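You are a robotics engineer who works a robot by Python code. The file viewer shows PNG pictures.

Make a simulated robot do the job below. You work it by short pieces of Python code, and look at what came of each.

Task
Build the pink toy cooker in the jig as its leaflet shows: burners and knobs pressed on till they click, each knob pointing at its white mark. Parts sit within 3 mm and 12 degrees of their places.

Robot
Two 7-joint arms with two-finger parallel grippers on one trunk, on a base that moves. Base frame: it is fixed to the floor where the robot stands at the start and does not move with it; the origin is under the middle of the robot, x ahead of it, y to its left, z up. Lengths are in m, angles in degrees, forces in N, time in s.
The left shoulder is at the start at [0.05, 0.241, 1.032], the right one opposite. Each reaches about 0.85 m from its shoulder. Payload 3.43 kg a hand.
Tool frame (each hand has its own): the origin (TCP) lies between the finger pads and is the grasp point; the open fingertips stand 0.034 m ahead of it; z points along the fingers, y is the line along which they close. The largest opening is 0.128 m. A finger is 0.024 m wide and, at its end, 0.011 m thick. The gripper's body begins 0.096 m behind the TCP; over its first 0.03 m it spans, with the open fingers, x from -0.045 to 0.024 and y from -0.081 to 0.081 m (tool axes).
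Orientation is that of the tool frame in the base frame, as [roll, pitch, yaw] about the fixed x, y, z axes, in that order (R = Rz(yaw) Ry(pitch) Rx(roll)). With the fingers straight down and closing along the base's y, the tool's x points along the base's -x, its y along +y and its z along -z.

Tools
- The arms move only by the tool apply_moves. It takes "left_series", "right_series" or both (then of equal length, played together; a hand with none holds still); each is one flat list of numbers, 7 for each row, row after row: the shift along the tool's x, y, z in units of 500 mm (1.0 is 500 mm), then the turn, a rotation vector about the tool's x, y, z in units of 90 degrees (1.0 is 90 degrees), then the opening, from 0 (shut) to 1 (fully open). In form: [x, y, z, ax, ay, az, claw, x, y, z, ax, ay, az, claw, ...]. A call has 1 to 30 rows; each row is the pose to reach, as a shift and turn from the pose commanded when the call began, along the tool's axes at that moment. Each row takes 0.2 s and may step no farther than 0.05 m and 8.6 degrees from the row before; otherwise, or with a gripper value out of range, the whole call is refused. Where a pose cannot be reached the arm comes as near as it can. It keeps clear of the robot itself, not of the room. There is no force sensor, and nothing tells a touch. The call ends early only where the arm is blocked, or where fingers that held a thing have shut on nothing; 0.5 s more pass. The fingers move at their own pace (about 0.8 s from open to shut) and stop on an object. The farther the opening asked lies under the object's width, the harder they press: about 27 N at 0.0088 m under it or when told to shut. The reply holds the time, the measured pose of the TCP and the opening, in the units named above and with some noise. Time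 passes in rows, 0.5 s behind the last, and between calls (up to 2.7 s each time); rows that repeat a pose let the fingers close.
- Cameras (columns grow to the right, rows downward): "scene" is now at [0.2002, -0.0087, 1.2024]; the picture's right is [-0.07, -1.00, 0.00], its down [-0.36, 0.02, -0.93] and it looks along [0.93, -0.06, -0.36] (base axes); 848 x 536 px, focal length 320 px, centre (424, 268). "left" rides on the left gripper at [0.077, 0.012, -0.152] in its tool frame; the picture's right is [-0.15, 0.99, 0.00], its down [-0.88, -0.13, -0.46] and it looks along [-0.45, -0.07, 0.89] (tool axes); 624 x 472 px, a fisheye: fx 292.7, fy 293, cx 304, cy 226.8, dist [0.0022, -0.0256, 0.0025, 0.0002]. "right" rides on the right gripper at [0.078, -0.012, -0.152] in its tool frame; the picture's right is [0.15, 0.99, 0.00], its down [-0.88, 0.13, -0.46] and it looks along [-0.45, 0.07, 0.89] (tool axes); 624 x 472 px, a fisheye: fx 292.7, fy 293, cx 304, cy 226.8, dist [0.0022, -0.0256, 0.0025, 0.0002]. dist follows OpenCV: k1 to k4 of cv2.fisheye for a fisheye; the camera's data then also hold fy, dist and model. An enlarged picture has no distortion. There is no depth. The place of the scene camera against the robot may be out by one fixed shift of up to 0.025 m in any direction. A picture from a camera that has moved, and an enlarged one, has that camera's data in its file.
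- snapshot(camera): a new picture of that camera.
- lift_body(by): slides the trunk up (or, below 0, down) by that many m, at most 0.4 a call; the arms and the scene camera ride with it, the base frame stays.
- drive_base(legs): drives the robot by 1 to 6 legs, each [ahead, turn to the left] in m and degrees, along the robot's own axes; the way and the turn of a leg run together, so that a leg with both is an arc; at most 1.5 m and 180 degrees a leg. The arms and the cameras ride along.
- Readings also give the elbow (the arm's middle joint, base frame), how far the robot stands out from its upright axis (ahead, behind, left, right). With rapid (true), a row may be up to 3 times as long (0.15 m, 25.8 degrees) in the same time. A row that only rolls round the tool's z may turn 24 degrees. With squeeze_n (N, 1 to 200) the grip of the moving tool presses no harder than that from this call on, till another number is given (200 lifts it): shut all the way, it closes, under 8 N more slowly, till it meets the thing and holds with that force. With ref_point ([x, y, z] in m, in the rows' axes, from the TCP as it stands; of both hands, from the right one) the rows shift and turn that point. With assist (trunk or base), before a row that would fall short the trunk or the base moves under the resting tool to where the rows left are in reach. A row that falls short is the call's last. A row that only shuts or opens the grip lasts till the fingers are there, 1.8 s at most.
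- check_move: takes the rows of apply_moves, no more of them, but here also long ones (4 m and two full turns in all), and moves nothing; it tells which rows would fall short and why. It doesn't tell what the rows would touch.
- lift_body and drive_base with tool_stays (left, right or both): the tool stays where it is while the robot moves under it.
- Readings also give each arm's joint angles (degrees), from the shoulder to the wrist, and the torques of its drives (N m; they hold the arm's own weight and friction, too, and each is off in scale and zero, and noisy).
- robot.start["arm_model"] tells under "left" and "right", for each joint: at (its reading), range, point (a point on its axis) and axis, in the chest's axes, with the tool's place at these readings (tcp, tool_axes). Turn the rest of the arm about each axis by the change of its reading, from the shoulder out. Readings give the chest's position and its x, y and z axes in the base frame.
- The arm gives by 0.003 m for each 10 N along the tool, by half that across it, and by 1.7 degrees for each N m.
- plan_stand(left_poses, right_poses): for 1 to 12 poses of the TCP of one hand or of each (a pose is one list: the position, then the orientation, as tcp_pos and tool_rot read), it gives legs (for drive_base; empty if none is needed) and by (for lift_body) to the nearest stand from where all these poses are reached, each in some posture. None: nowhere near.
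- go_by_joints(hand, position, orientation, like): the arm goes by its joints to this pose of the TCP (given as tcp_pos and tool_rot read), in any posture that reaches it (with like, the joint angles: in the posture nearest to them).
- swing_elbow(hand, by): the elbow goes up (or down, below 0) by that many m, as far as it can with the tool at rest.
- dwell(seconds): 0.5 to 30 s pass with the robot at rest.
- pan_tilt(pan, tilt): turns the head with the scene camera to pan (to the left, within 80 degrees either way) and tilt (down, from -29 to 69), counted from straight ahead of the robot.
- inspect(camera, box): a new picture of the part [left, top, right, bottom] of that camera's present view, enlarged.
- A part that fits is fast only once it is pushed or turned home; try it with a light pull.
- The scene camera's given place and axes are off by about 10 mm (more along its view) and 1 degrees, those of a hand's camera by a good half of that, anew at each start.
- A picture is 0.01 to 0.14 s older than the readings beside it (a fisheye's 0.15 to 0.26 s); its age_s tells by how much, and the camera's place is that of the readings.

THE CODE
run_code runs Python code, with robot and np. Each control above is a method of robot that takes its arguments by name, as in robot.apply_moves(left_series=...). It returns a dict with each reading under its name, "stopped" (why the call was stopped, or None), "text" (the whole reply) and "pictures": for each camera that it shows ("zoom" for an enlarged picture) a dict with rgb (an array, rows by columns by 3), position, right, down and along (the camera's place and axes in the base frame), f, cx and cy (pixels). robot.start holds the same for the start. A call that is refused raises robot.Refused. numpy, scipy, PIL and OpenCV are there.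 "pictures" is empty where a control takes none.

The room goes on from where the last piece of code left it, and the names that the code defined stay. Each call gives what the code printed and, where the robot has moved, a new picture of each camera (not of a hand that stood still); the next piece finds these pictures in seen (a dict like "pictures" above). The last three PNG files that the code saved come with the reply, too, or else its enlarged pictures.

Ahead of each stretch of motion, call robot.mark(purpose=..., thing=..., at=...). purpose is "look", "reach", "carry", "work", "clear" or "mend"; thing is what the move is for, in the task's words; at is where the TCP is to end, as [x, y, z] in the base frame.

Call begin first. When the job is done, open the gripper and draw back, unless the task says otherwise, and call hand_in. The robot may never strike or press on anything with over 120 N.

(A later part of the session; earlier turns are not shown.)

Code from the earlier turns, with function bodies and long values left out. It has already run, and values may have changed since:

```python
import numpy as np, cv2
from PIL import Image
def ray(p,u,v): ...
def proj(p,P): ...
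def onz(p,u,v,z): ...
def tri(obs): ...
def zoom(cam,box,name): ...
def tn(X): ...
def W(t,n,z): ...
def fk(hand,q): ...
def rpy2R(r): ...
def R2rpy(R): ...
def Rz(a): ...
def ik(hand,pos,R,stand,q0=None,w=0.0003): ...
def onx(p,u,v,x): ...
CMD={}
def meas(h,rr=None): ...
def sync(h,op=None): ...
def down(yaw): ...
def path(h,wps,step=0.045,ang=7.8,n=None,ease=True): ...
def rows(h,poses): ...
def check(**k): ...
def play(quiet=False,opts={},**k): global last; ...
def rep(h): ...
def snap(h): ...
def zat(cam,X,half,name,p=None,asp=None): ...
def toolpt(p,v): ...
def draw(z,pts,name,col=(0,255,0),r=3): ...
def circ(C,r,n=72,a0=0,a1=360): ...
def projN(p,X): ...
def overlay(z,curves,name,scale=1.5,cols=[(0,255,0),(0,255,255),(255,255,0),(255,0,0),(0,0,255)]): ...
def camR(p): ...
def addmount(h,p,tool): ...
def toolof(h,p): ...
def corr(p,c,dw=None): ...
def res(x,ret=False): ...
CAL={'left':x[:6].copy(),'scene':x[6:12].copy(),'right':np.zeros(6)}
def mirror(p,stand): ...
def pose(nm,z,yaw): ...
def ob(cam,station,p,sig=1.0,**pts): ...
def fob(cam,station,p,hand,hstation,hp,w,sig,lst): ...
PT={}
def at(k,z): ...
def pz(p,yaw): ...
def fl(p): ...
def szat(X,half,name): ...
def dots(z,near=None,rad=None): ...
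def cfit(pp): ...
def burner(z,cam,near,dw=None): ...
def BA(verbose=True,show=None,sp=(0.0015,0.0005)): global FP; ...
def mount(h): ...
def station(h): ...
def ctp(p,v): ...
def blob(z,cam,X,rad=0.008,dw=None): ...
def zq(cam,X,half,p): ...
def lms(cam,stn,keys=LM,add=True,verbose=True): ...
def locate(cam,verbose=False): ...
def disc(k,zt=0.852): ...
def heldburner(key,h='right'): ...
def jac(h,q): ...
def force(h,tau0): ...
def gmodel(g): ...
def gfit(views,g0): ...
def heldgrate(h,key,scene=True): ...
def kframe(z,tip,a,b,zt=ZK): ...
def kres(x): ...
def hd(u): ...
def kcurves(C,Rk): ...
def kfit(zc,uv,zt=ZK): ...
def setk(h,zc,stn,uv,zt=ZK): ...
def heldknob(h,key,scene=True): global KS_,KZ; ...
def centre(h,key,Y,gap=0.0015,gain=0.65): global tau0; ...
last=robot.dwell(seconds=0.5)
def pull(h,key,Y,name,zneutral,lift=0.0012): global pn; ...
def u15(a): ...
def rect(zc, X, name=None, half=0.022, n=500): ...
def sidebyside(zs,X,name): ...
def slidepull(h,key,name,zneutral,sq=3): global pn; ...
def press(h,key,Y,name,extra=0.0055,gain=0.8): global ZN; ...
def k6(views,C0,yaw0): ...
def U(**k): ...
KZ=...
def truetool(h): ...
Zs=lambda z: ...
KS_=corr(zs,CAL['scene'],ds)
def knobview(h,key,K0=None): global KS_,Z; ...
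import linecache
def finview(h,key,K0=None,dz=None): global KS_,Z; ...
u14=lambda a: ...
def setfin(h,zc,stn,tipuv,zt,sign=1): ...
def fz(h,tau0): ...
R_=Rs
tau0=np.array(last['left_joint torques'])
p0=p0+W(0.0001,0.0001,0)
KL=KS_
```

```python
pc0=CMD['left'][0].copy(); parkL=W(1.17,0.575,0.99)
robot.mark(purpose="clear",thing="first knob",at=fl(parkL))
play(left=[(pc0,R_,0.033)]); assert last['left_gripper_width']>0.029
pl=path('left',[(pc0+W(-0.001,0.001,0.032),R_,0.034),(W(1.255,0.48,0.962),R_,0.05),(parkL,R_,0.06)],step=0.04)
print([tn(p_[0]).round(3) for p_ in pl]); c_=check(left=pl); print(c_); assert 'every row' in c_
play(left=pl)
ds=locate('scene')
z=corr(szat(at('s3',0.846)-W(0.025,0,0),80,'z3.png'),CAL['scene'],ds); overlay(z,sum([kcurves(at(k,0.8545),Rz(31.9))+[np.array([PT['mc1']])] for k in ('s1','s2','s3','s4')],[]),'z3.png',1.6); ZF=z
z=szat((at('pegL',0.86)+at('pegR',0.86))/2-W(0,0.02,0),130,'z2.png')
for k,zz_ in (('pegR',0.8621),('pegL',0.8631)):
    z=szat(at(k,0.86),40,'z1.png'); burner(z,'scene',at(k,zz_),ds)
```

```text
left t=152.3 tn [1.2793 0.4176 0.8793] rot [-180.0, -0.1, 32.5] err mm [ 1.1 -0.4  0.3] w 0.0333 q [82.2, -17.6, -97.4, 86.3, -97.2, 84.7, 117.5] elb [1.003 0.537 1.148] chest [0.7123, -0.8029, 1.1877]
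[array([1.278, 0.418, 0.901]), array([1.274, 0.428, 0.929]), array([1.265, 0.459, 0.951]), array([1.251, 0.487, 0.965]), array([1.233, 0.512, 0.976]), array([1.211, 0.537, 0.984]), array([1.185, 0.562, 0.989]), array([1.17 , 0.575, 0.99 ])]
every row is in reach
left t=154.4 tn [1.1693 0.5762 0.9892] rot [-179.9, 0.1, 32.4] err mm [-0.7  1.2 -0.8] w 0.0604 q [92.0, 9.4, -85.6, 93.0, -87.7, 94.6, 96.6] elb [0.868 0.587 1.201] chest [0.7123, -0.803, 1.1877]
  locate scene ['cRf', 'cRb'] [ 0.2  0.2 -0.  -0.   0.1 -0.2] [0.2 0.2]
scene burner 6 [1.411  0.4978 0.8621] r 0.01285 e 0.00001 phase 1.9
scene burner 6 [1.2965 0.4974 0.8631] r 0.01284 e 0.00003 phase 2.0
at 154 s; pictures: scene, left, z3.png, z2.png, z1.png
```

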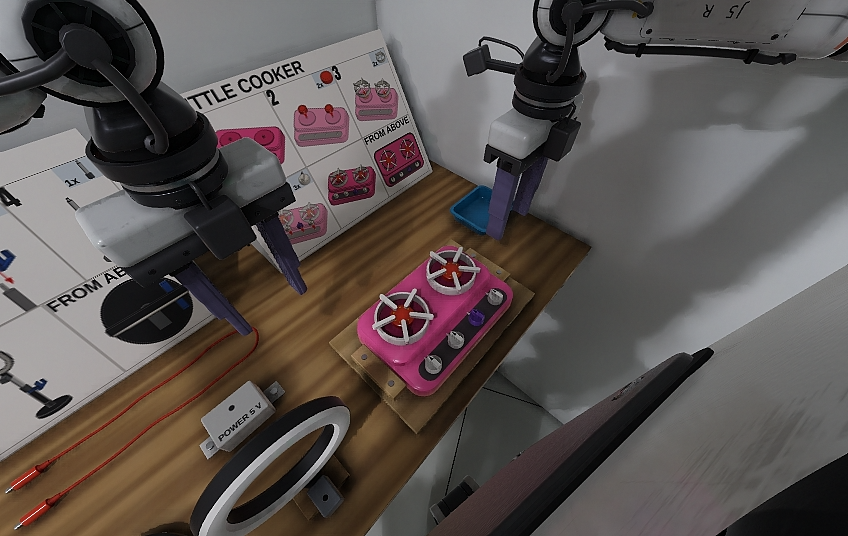

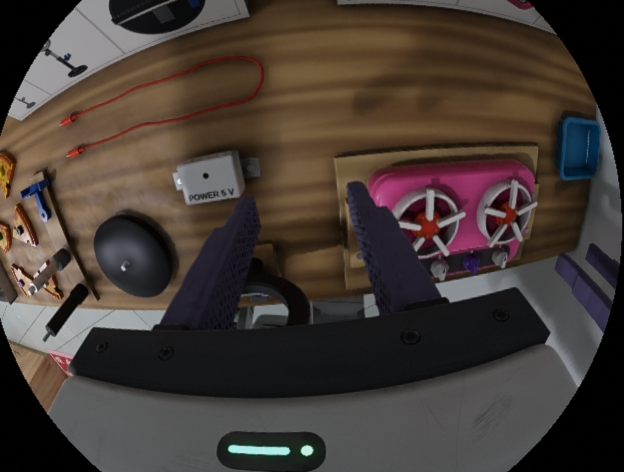

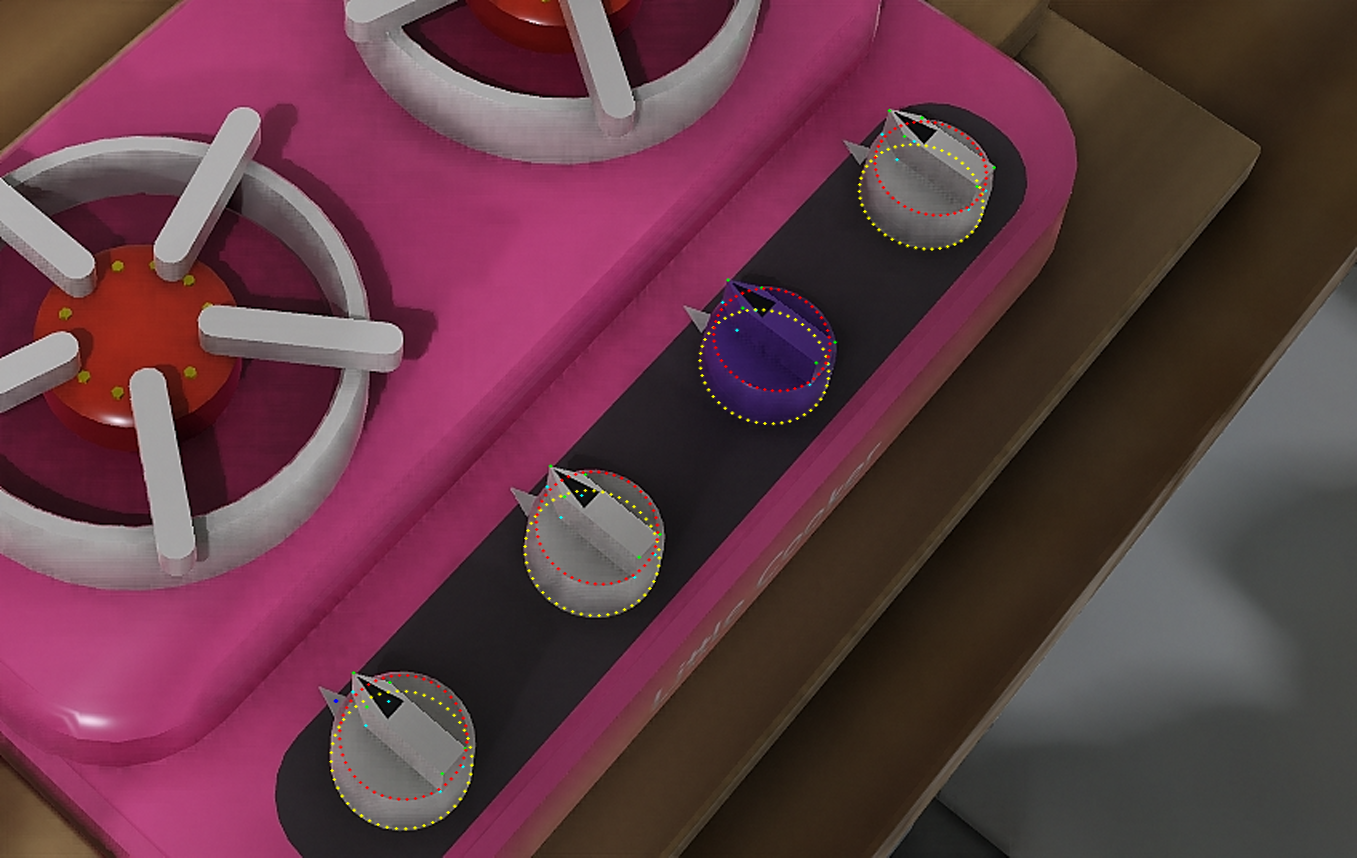

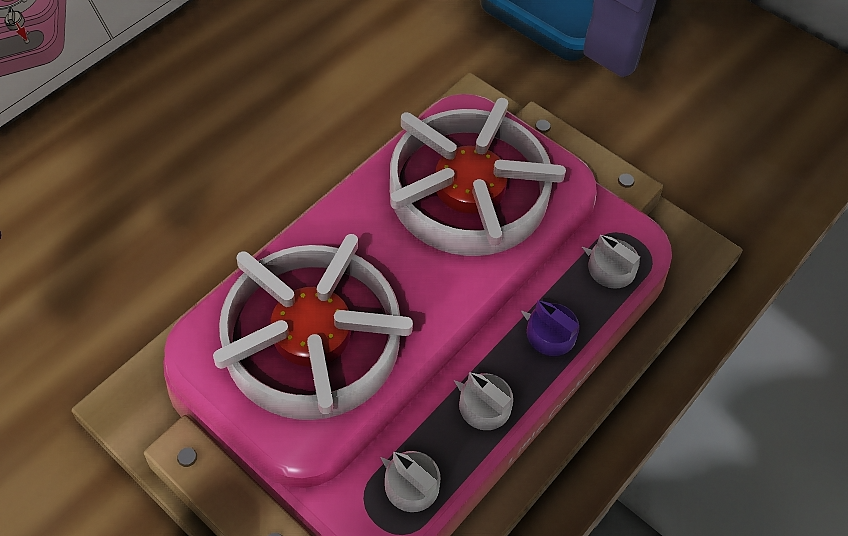

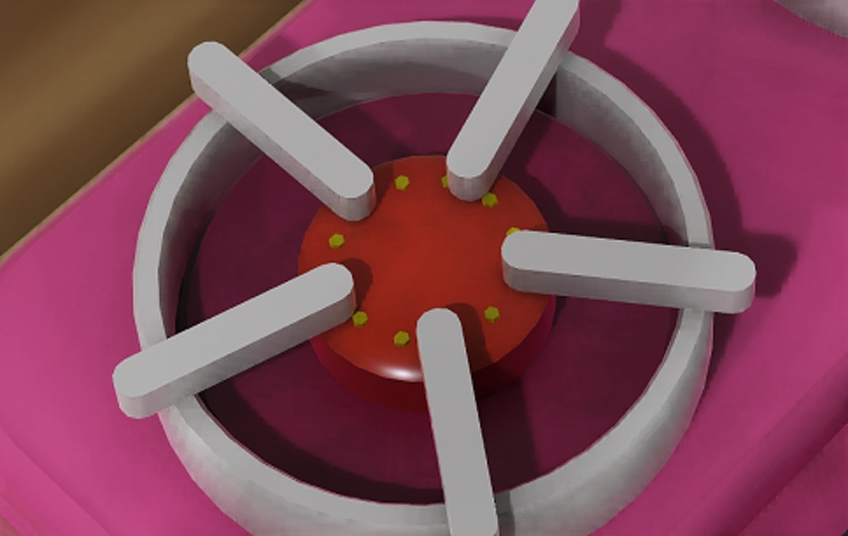

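```python
def ortho(zc,C,half,n=400):
    g=np.linspace(-half,half,n); Pw=C+g[None,:,None]*W(1,0,0)-g[:,None,None]*W(0,1,0)
    uv=projN(zc,Pw.reshape(-1,3)).reshape(n,n,2).astype(np.float32)
    im=cv2.remap(np.ascontiguousarray(zc['rgb']),uv[...,0],uv[...,1],cv2.INTER_CUBIC); im[::5,n//2]=(0,255,0); im[n//2,::5]=(0,255,0); return im
ims=[ortho(corr(szat(at(k,0.85),30,'z1.png'),CAL['scene'],ds),at(k,0.8545),0.018,340) for k in ('s1','s2','s3','s4')]
gs=[]
for k in ('pegL','pegR'):
    im=ortho(corr(szat(at(k,0.87),62,'z1.png'),CAL['scene'],ds),at(k,0.871),0.055,660)
    for a in range(5):
        for r in range(40,300,8): cv2.circle(im,(int(round(329.5+r*np.sin(a*2*np.pi/5))),int(round(329.5-r*np.cos(a*2*np.pi/5)))),1,(0,0,255),-1)
    gs.append(im)
Image.fromarray(np.hstack(ims)).save('z1.png'); Image.fromarray(np.hstack(gs)).save('z2.png')
Image.fromarray(robot.start['pictures']['scene']['rgb']).resize((1696,1072),Image.BICUBIC).save('z3.png')
print(tn(PT['pegL']),tn(PT['pegR']))
```

```text
[1.2962 0.4972 0.8589] [1.4101 0.4969 0.8589]
at 154 s; pictures: z1.png, z2.png, z3.png
```

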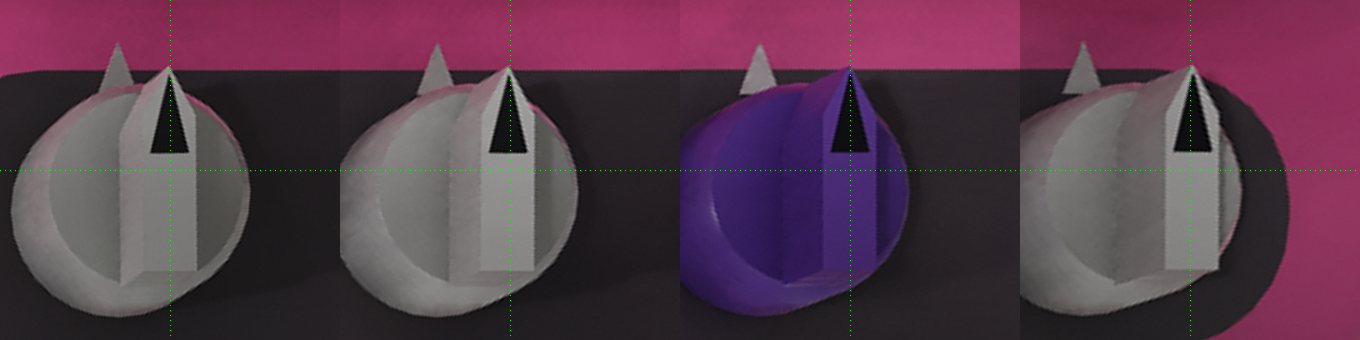

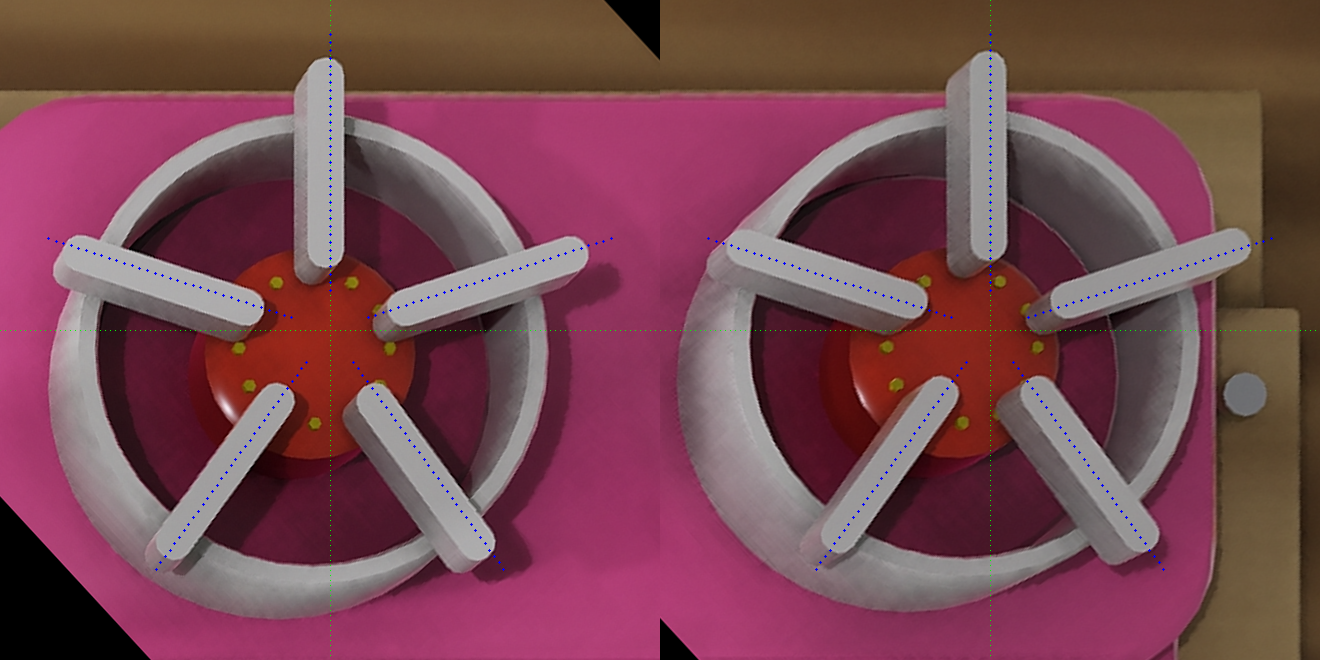

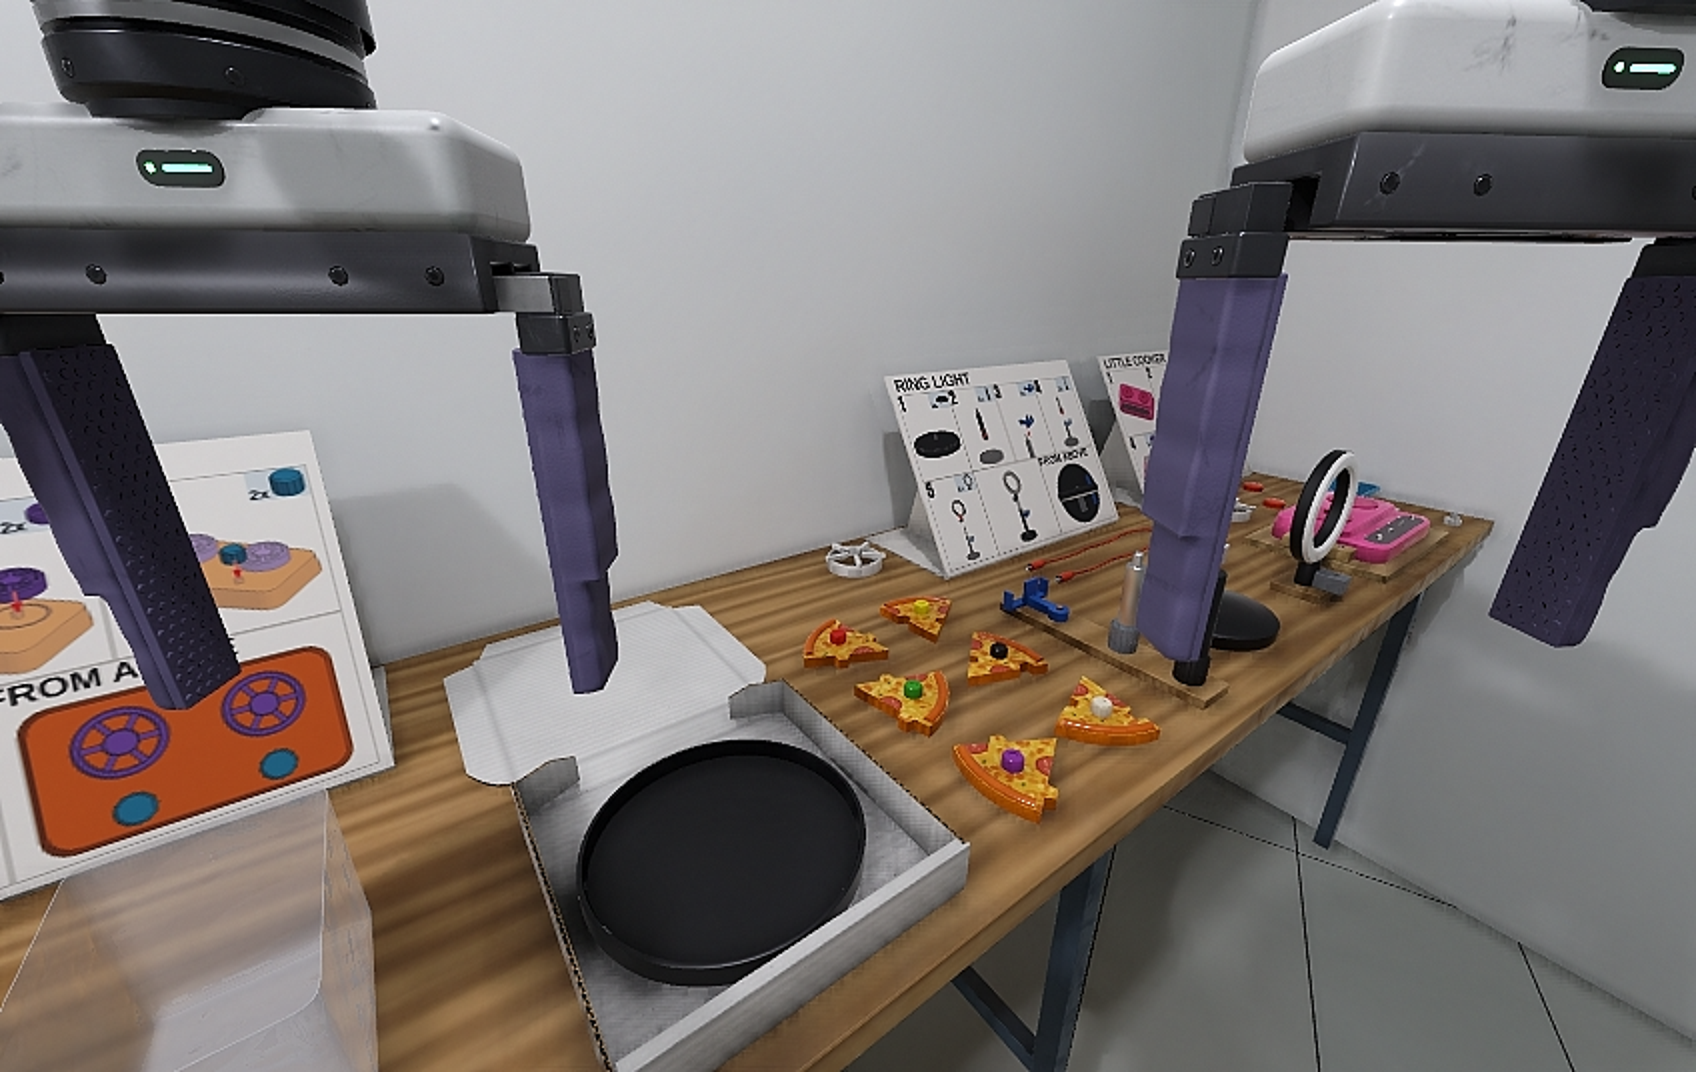

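```python
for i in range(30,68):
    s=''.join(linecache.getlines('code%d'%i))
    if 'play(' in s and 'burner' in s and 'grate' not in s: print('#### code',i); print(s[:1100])
zr=zat('right',(at('pegL',0.86)+at('pegR',0.86))/2-W(0,0.02,0),110,'z1.png',corr(snap('right'),CAL['right']))
zoom('left',[0,40,300,360],'z2.png')
```

```text
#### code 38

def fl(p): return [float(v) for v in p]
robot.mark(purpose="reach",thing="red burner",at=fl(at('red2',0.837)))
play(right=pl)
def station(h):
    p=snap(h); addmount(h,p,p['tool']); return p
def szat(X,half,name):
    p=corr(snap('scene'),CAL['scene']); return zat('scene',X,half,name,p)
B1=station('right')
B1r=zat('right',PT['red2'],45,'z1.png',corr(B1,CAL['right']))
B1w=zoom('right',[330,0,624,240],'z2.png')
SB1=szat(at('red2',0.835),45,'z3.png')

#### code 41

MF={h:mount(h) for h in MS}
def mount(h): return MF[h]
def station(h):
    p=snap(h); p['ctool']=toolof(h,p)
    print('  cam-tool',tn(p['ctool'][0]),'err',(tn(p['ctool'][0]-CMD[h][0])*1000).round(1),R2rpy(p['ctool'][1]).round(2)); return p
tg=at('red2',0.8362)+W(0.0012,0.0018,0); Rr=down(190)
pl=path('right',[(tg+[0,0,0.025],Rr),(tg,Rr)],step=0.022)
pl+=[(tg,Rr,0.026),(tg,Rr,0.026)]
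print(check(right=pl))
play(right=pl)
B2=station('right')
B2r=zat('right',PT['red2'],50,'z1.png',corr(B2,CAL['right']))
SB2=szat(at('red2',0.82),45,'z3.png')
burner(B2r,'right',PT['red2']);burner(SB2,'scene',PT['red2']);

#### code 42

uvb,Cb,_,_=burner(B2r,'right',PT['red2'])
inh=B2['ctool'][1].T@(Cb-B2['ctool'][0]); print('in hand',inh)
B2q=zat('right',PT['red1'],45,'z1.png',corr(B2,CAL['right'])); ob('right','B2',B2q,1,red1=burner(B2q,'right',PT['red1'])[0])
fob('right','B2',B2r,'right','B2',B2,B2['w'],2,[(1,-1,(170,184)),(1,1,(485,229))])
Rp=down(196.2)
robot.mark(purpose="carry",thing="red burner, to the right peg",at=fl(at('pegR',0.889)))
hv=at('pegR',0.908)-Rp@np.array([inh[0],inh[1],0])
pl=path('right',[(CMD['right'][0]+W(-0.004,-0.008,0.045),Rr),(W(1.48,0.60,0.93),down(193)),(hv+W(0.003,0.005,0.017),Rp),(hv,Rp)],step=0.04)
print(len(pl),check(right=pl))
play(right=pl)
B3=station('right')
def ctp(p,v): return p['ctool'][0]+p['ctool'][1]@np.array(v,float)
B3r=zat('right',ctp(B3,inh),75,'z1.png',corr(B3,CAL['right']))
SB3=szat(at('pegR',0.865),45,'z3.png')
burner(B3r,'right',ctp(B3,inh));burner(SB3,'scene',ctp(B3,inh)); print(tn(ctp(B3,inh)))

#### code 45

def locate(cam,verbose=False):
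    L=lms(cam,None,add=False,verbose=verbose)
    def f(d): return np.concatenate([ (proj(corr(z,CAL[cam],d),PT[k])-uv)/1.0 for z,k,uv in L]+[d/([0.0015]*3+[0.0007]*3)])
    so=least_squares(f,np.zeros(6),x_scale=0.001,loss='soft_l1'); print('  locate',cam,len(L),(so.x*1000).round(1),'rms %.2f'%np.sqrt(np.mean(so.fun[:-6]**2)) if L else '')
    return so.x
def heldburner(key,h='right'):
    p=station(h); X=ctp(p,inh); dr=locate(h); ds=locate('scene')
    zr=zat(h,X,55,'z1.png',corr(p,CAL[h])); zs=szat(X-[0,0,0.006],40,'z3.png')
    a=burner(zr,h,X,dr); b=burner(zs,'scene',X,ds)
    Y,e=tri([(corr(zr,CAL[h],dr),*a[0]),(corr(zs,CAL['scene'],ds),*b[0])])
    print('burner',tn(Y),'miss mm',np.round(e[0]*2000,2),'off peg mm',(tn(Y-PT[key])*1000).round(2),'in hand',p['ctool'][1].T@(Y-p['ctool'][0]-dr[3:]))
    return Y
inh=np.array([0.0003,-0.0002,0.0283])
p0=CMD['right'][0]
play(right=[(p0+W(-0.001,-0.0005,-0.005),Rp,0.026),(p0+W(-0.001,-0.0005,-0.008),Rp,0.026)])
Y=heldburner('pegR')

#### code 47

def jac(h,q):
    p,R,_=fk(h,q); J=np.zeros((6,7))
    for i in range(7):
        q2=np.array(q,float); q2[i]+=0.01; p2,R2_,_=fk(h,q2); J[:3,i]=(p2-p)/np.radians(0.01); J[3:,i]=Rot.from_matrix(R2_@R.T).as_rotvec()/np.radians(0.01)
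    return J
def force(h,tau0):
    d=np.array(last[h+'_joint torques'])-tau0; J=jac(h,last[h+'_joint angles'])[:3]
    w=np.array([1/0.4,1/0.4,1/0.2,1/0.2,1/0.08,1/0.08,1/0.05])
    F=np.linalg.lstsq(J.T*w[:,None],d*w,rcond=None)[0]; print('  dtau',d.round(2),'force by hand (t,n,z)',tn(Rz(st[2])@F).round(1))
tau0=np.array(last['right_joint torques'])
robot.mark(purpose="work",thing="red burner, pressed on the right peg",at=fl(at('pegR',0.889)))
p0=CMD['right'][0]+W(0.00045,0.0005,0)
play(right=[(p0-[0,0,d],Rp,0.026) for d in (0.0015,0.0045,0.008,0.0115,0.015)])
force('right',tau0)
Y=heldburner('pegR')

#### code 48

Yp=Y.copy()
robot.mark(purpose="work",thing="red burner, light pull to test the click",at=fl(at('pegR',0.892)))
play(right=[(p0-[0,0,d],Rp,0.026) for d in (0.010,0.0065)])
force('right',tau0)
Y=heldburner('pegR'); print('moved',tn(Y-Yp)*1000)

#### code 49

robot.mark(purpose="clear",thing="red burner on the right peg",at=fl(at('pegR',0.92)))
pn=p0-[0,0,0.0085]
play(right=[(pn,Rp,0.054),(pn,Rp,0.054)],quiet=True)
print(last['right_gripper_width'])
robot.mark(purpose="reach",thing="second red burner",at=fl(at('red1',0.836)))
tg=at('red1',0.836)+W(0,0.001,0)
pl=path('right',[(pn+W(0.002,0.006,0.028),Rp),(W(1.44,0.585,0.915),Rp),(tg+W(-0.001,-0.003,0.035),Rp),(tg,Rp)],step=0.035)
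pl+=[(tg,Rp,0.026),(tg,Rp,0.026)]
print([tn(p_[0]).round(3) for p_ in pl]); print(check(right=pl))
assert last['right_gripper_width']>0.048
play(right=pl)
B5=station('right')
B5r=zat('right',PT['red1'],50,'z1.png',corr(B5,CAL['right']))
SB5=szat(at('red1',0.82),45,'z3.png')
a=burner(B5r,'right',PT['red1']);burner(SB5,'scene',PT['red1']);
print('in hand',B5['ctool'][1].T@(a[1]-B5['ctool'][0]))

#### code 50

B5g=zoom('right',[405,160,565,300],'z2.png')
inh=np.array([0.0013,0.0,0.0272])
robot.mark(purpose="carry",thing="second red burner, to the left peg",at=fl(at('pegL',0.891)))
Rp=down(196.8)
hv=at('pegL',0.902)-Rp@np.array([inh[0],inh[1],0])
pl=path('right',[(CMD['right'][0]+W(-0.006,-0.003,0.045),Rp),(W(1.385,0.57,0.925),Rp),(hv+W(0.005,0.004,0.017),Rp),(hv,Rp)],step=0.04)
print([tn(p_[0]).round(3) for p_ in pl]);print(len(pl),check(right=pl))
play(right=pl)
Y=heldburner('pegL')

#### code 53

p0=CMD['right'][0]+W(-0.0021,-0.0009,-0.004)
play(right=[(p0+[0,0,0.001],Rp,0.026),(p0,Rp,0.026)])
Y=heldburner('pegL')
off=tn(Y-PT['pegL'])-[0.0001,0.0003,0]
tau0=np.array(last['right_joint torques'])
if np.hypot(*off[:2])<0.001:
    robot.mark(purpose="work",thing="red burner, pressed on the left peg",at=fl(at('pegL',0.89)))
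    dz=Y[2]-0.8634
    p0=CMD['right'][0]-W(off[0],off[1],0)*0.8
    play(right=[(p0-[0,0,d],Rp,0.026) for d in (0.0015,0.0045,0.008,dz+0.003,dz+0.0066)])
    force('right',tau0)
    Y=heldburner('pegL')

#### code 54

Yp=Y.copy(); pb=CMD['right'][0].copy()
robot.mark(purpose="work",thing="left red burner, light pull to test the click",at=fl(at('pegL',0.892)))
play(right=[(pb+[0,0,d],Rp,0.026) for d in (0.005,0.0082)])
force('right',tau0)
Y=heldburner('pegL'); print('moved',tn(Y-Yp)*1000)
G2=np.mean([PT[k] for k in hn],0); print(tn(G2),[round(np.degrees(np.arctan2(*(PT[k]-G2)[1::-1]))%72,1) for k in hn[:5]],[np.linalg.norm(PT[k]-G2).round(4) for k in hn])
at 154 s; pictures: z1.png, z2.png
```

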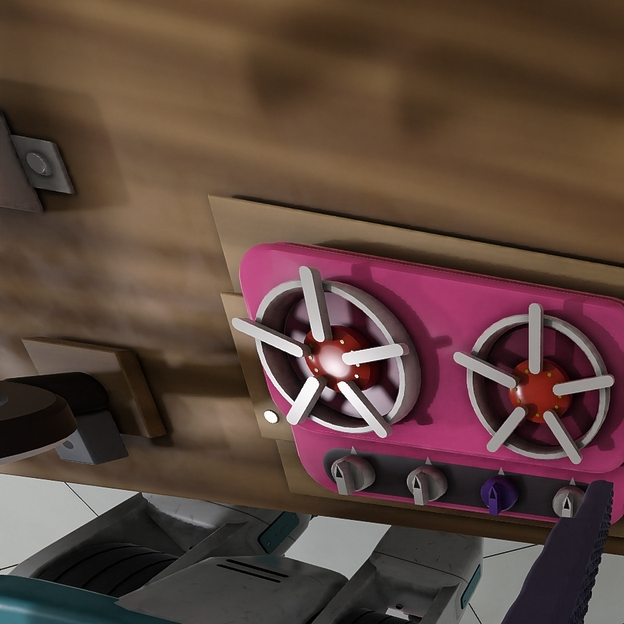

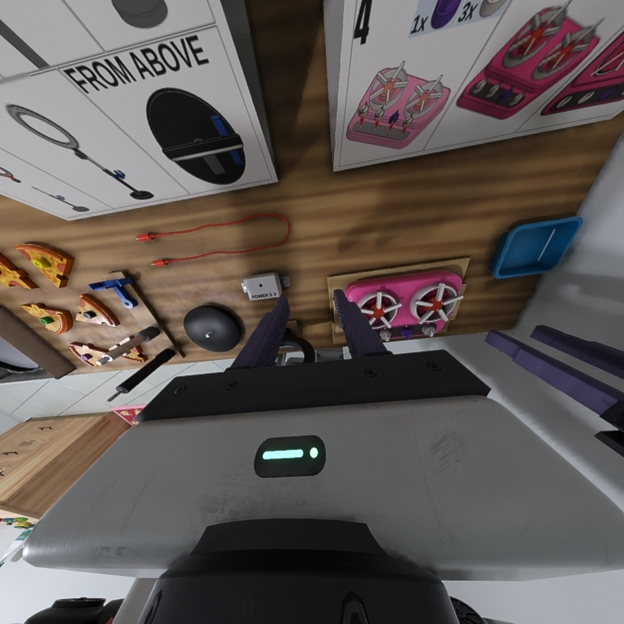

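```python
def samp(zc,P):
    uv=projN(zc,P.reshape(-1,3)).reshape(P.shape[0],P.shape[1],2).astype(np.float32)
    return cv2.remap(zc['rgb'].astype(np.float32).sum(2),uv[...,0],uv[...,1],cv2.INTER_CUBIC)
def edge(zc,C,a,b,w=0.55):
    a=np.array(a,float);b=np.array(b,float); u=(b-a)/np.linalg.norm(b-a); nn=np.array([u[1],-u[0]])
    s=np.linspace(0,1,40); d=np.linspace(-w,w,45)
    Q=a+s[:,None,None]*(b-a)+d[None,:,None]*nn
    I=samp(zc,C+Q[...,:1]/1000*W(1,0,0)+Q[...,1:]/1000*W(0,1,0)); g=np.diff(I,axis=1); g=g*np.sign(g.sum()); g=np.clip(g-0.25*g.max(1,keepdims=True),0,None)
    e=(g*(d[1:]+d[:-1])/2).sum(1)/g.sum(1); k=np.polyfit((s-0.5)*np.linalg.norm(b-a),e,1); return k[1],-np.degrees(k[0])
ds=locate('scene'); pS=corr(snap('scene'),CAL['scene'])
for k in ('s1','s2','s3','s4'):
    r=[]
    for half in (26,33,41,52,64):
        zc=corr(zat('scene',at(k,0.852),half,'z1.png',pS),CAL['scene'],ds); C=at(k,0.8545)
        r.append(np.r_[edge(zc,C,(2.8,-9.5),(2.8,5)),edge(zc,C,(-2.8,-9.5),(-2.8,5)),edge(zc,C,(1.9,2.3),(0.5,8)),edge(zc,C,(-1.9,2.3),(-0.5,8)),edge(zc,C,(1.4,1.75),(-1.4,1.75))[0]])
    r=np.array(r); m=r.mean(0); print(k,m.round(2),'sd',r.std(0).round(2),' t %.2f n %.2f'%(tn(C)[0]*1000+(m[4]+m[6])/2,tn(C)[1]*1000+m[8]))
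```

```text
locate scene ['cRf', 'cRb'] [ 0.2  0.2 -0.  -0.   0.1 -0.2] [0.2 0.2]
s1 [ 0.02  0.51 -0.08 -0.02  0.02  0.04 -0.11  0.64  0.06] sd [0.01 0.01 0.03 0.19 0.01 0.08 0.02 0.03 0.04]  t 1278.42 n 419.44
s2 [-0.2  -0.2  -0.25 -0.67 -0.08 -0.66 -0.23  0.06  0.07] sd [0.01 0.04 0.02 0.14 0.01 0.13 0.01 0.05 0.04]  t 1328.45 n 419.43
s3 [-0.01  0.08 -0.07 -0.04  0.13 -0.5  -0.1   0.54  0.17] sd [0.02 0.05 0.02 0.05 0.01 0.1  0.02 0.07 0.05]  t 1378.35 n 419.45
s4 [ 0.28 -0.    0.2  -0.22  0.41 -0.48  0.2   0.23  0.17] sd [0.02 0.04 0.02 0.03 0.01 0.11 0.01 0.29 0.04]  t 1428.24 n 419.39
at 154 s; pictures: z1.png
```

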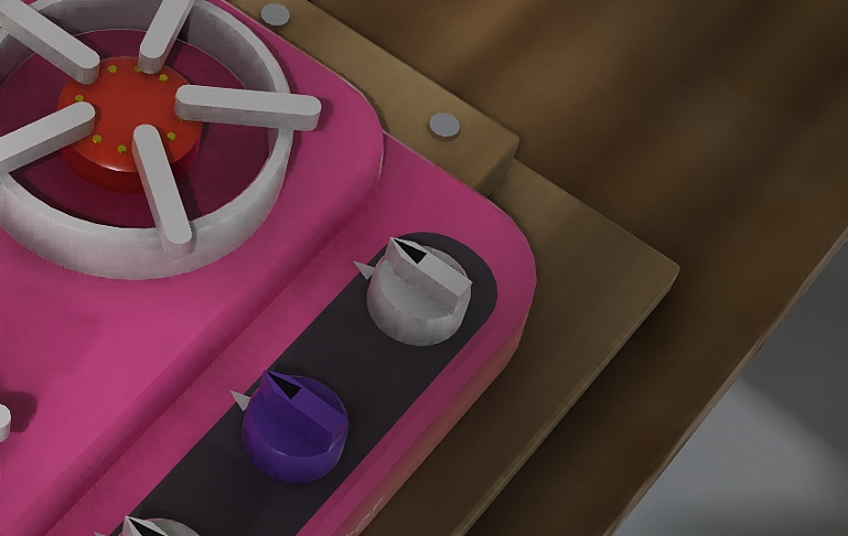

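Request:
hand_in()

```text
Handed in.
```

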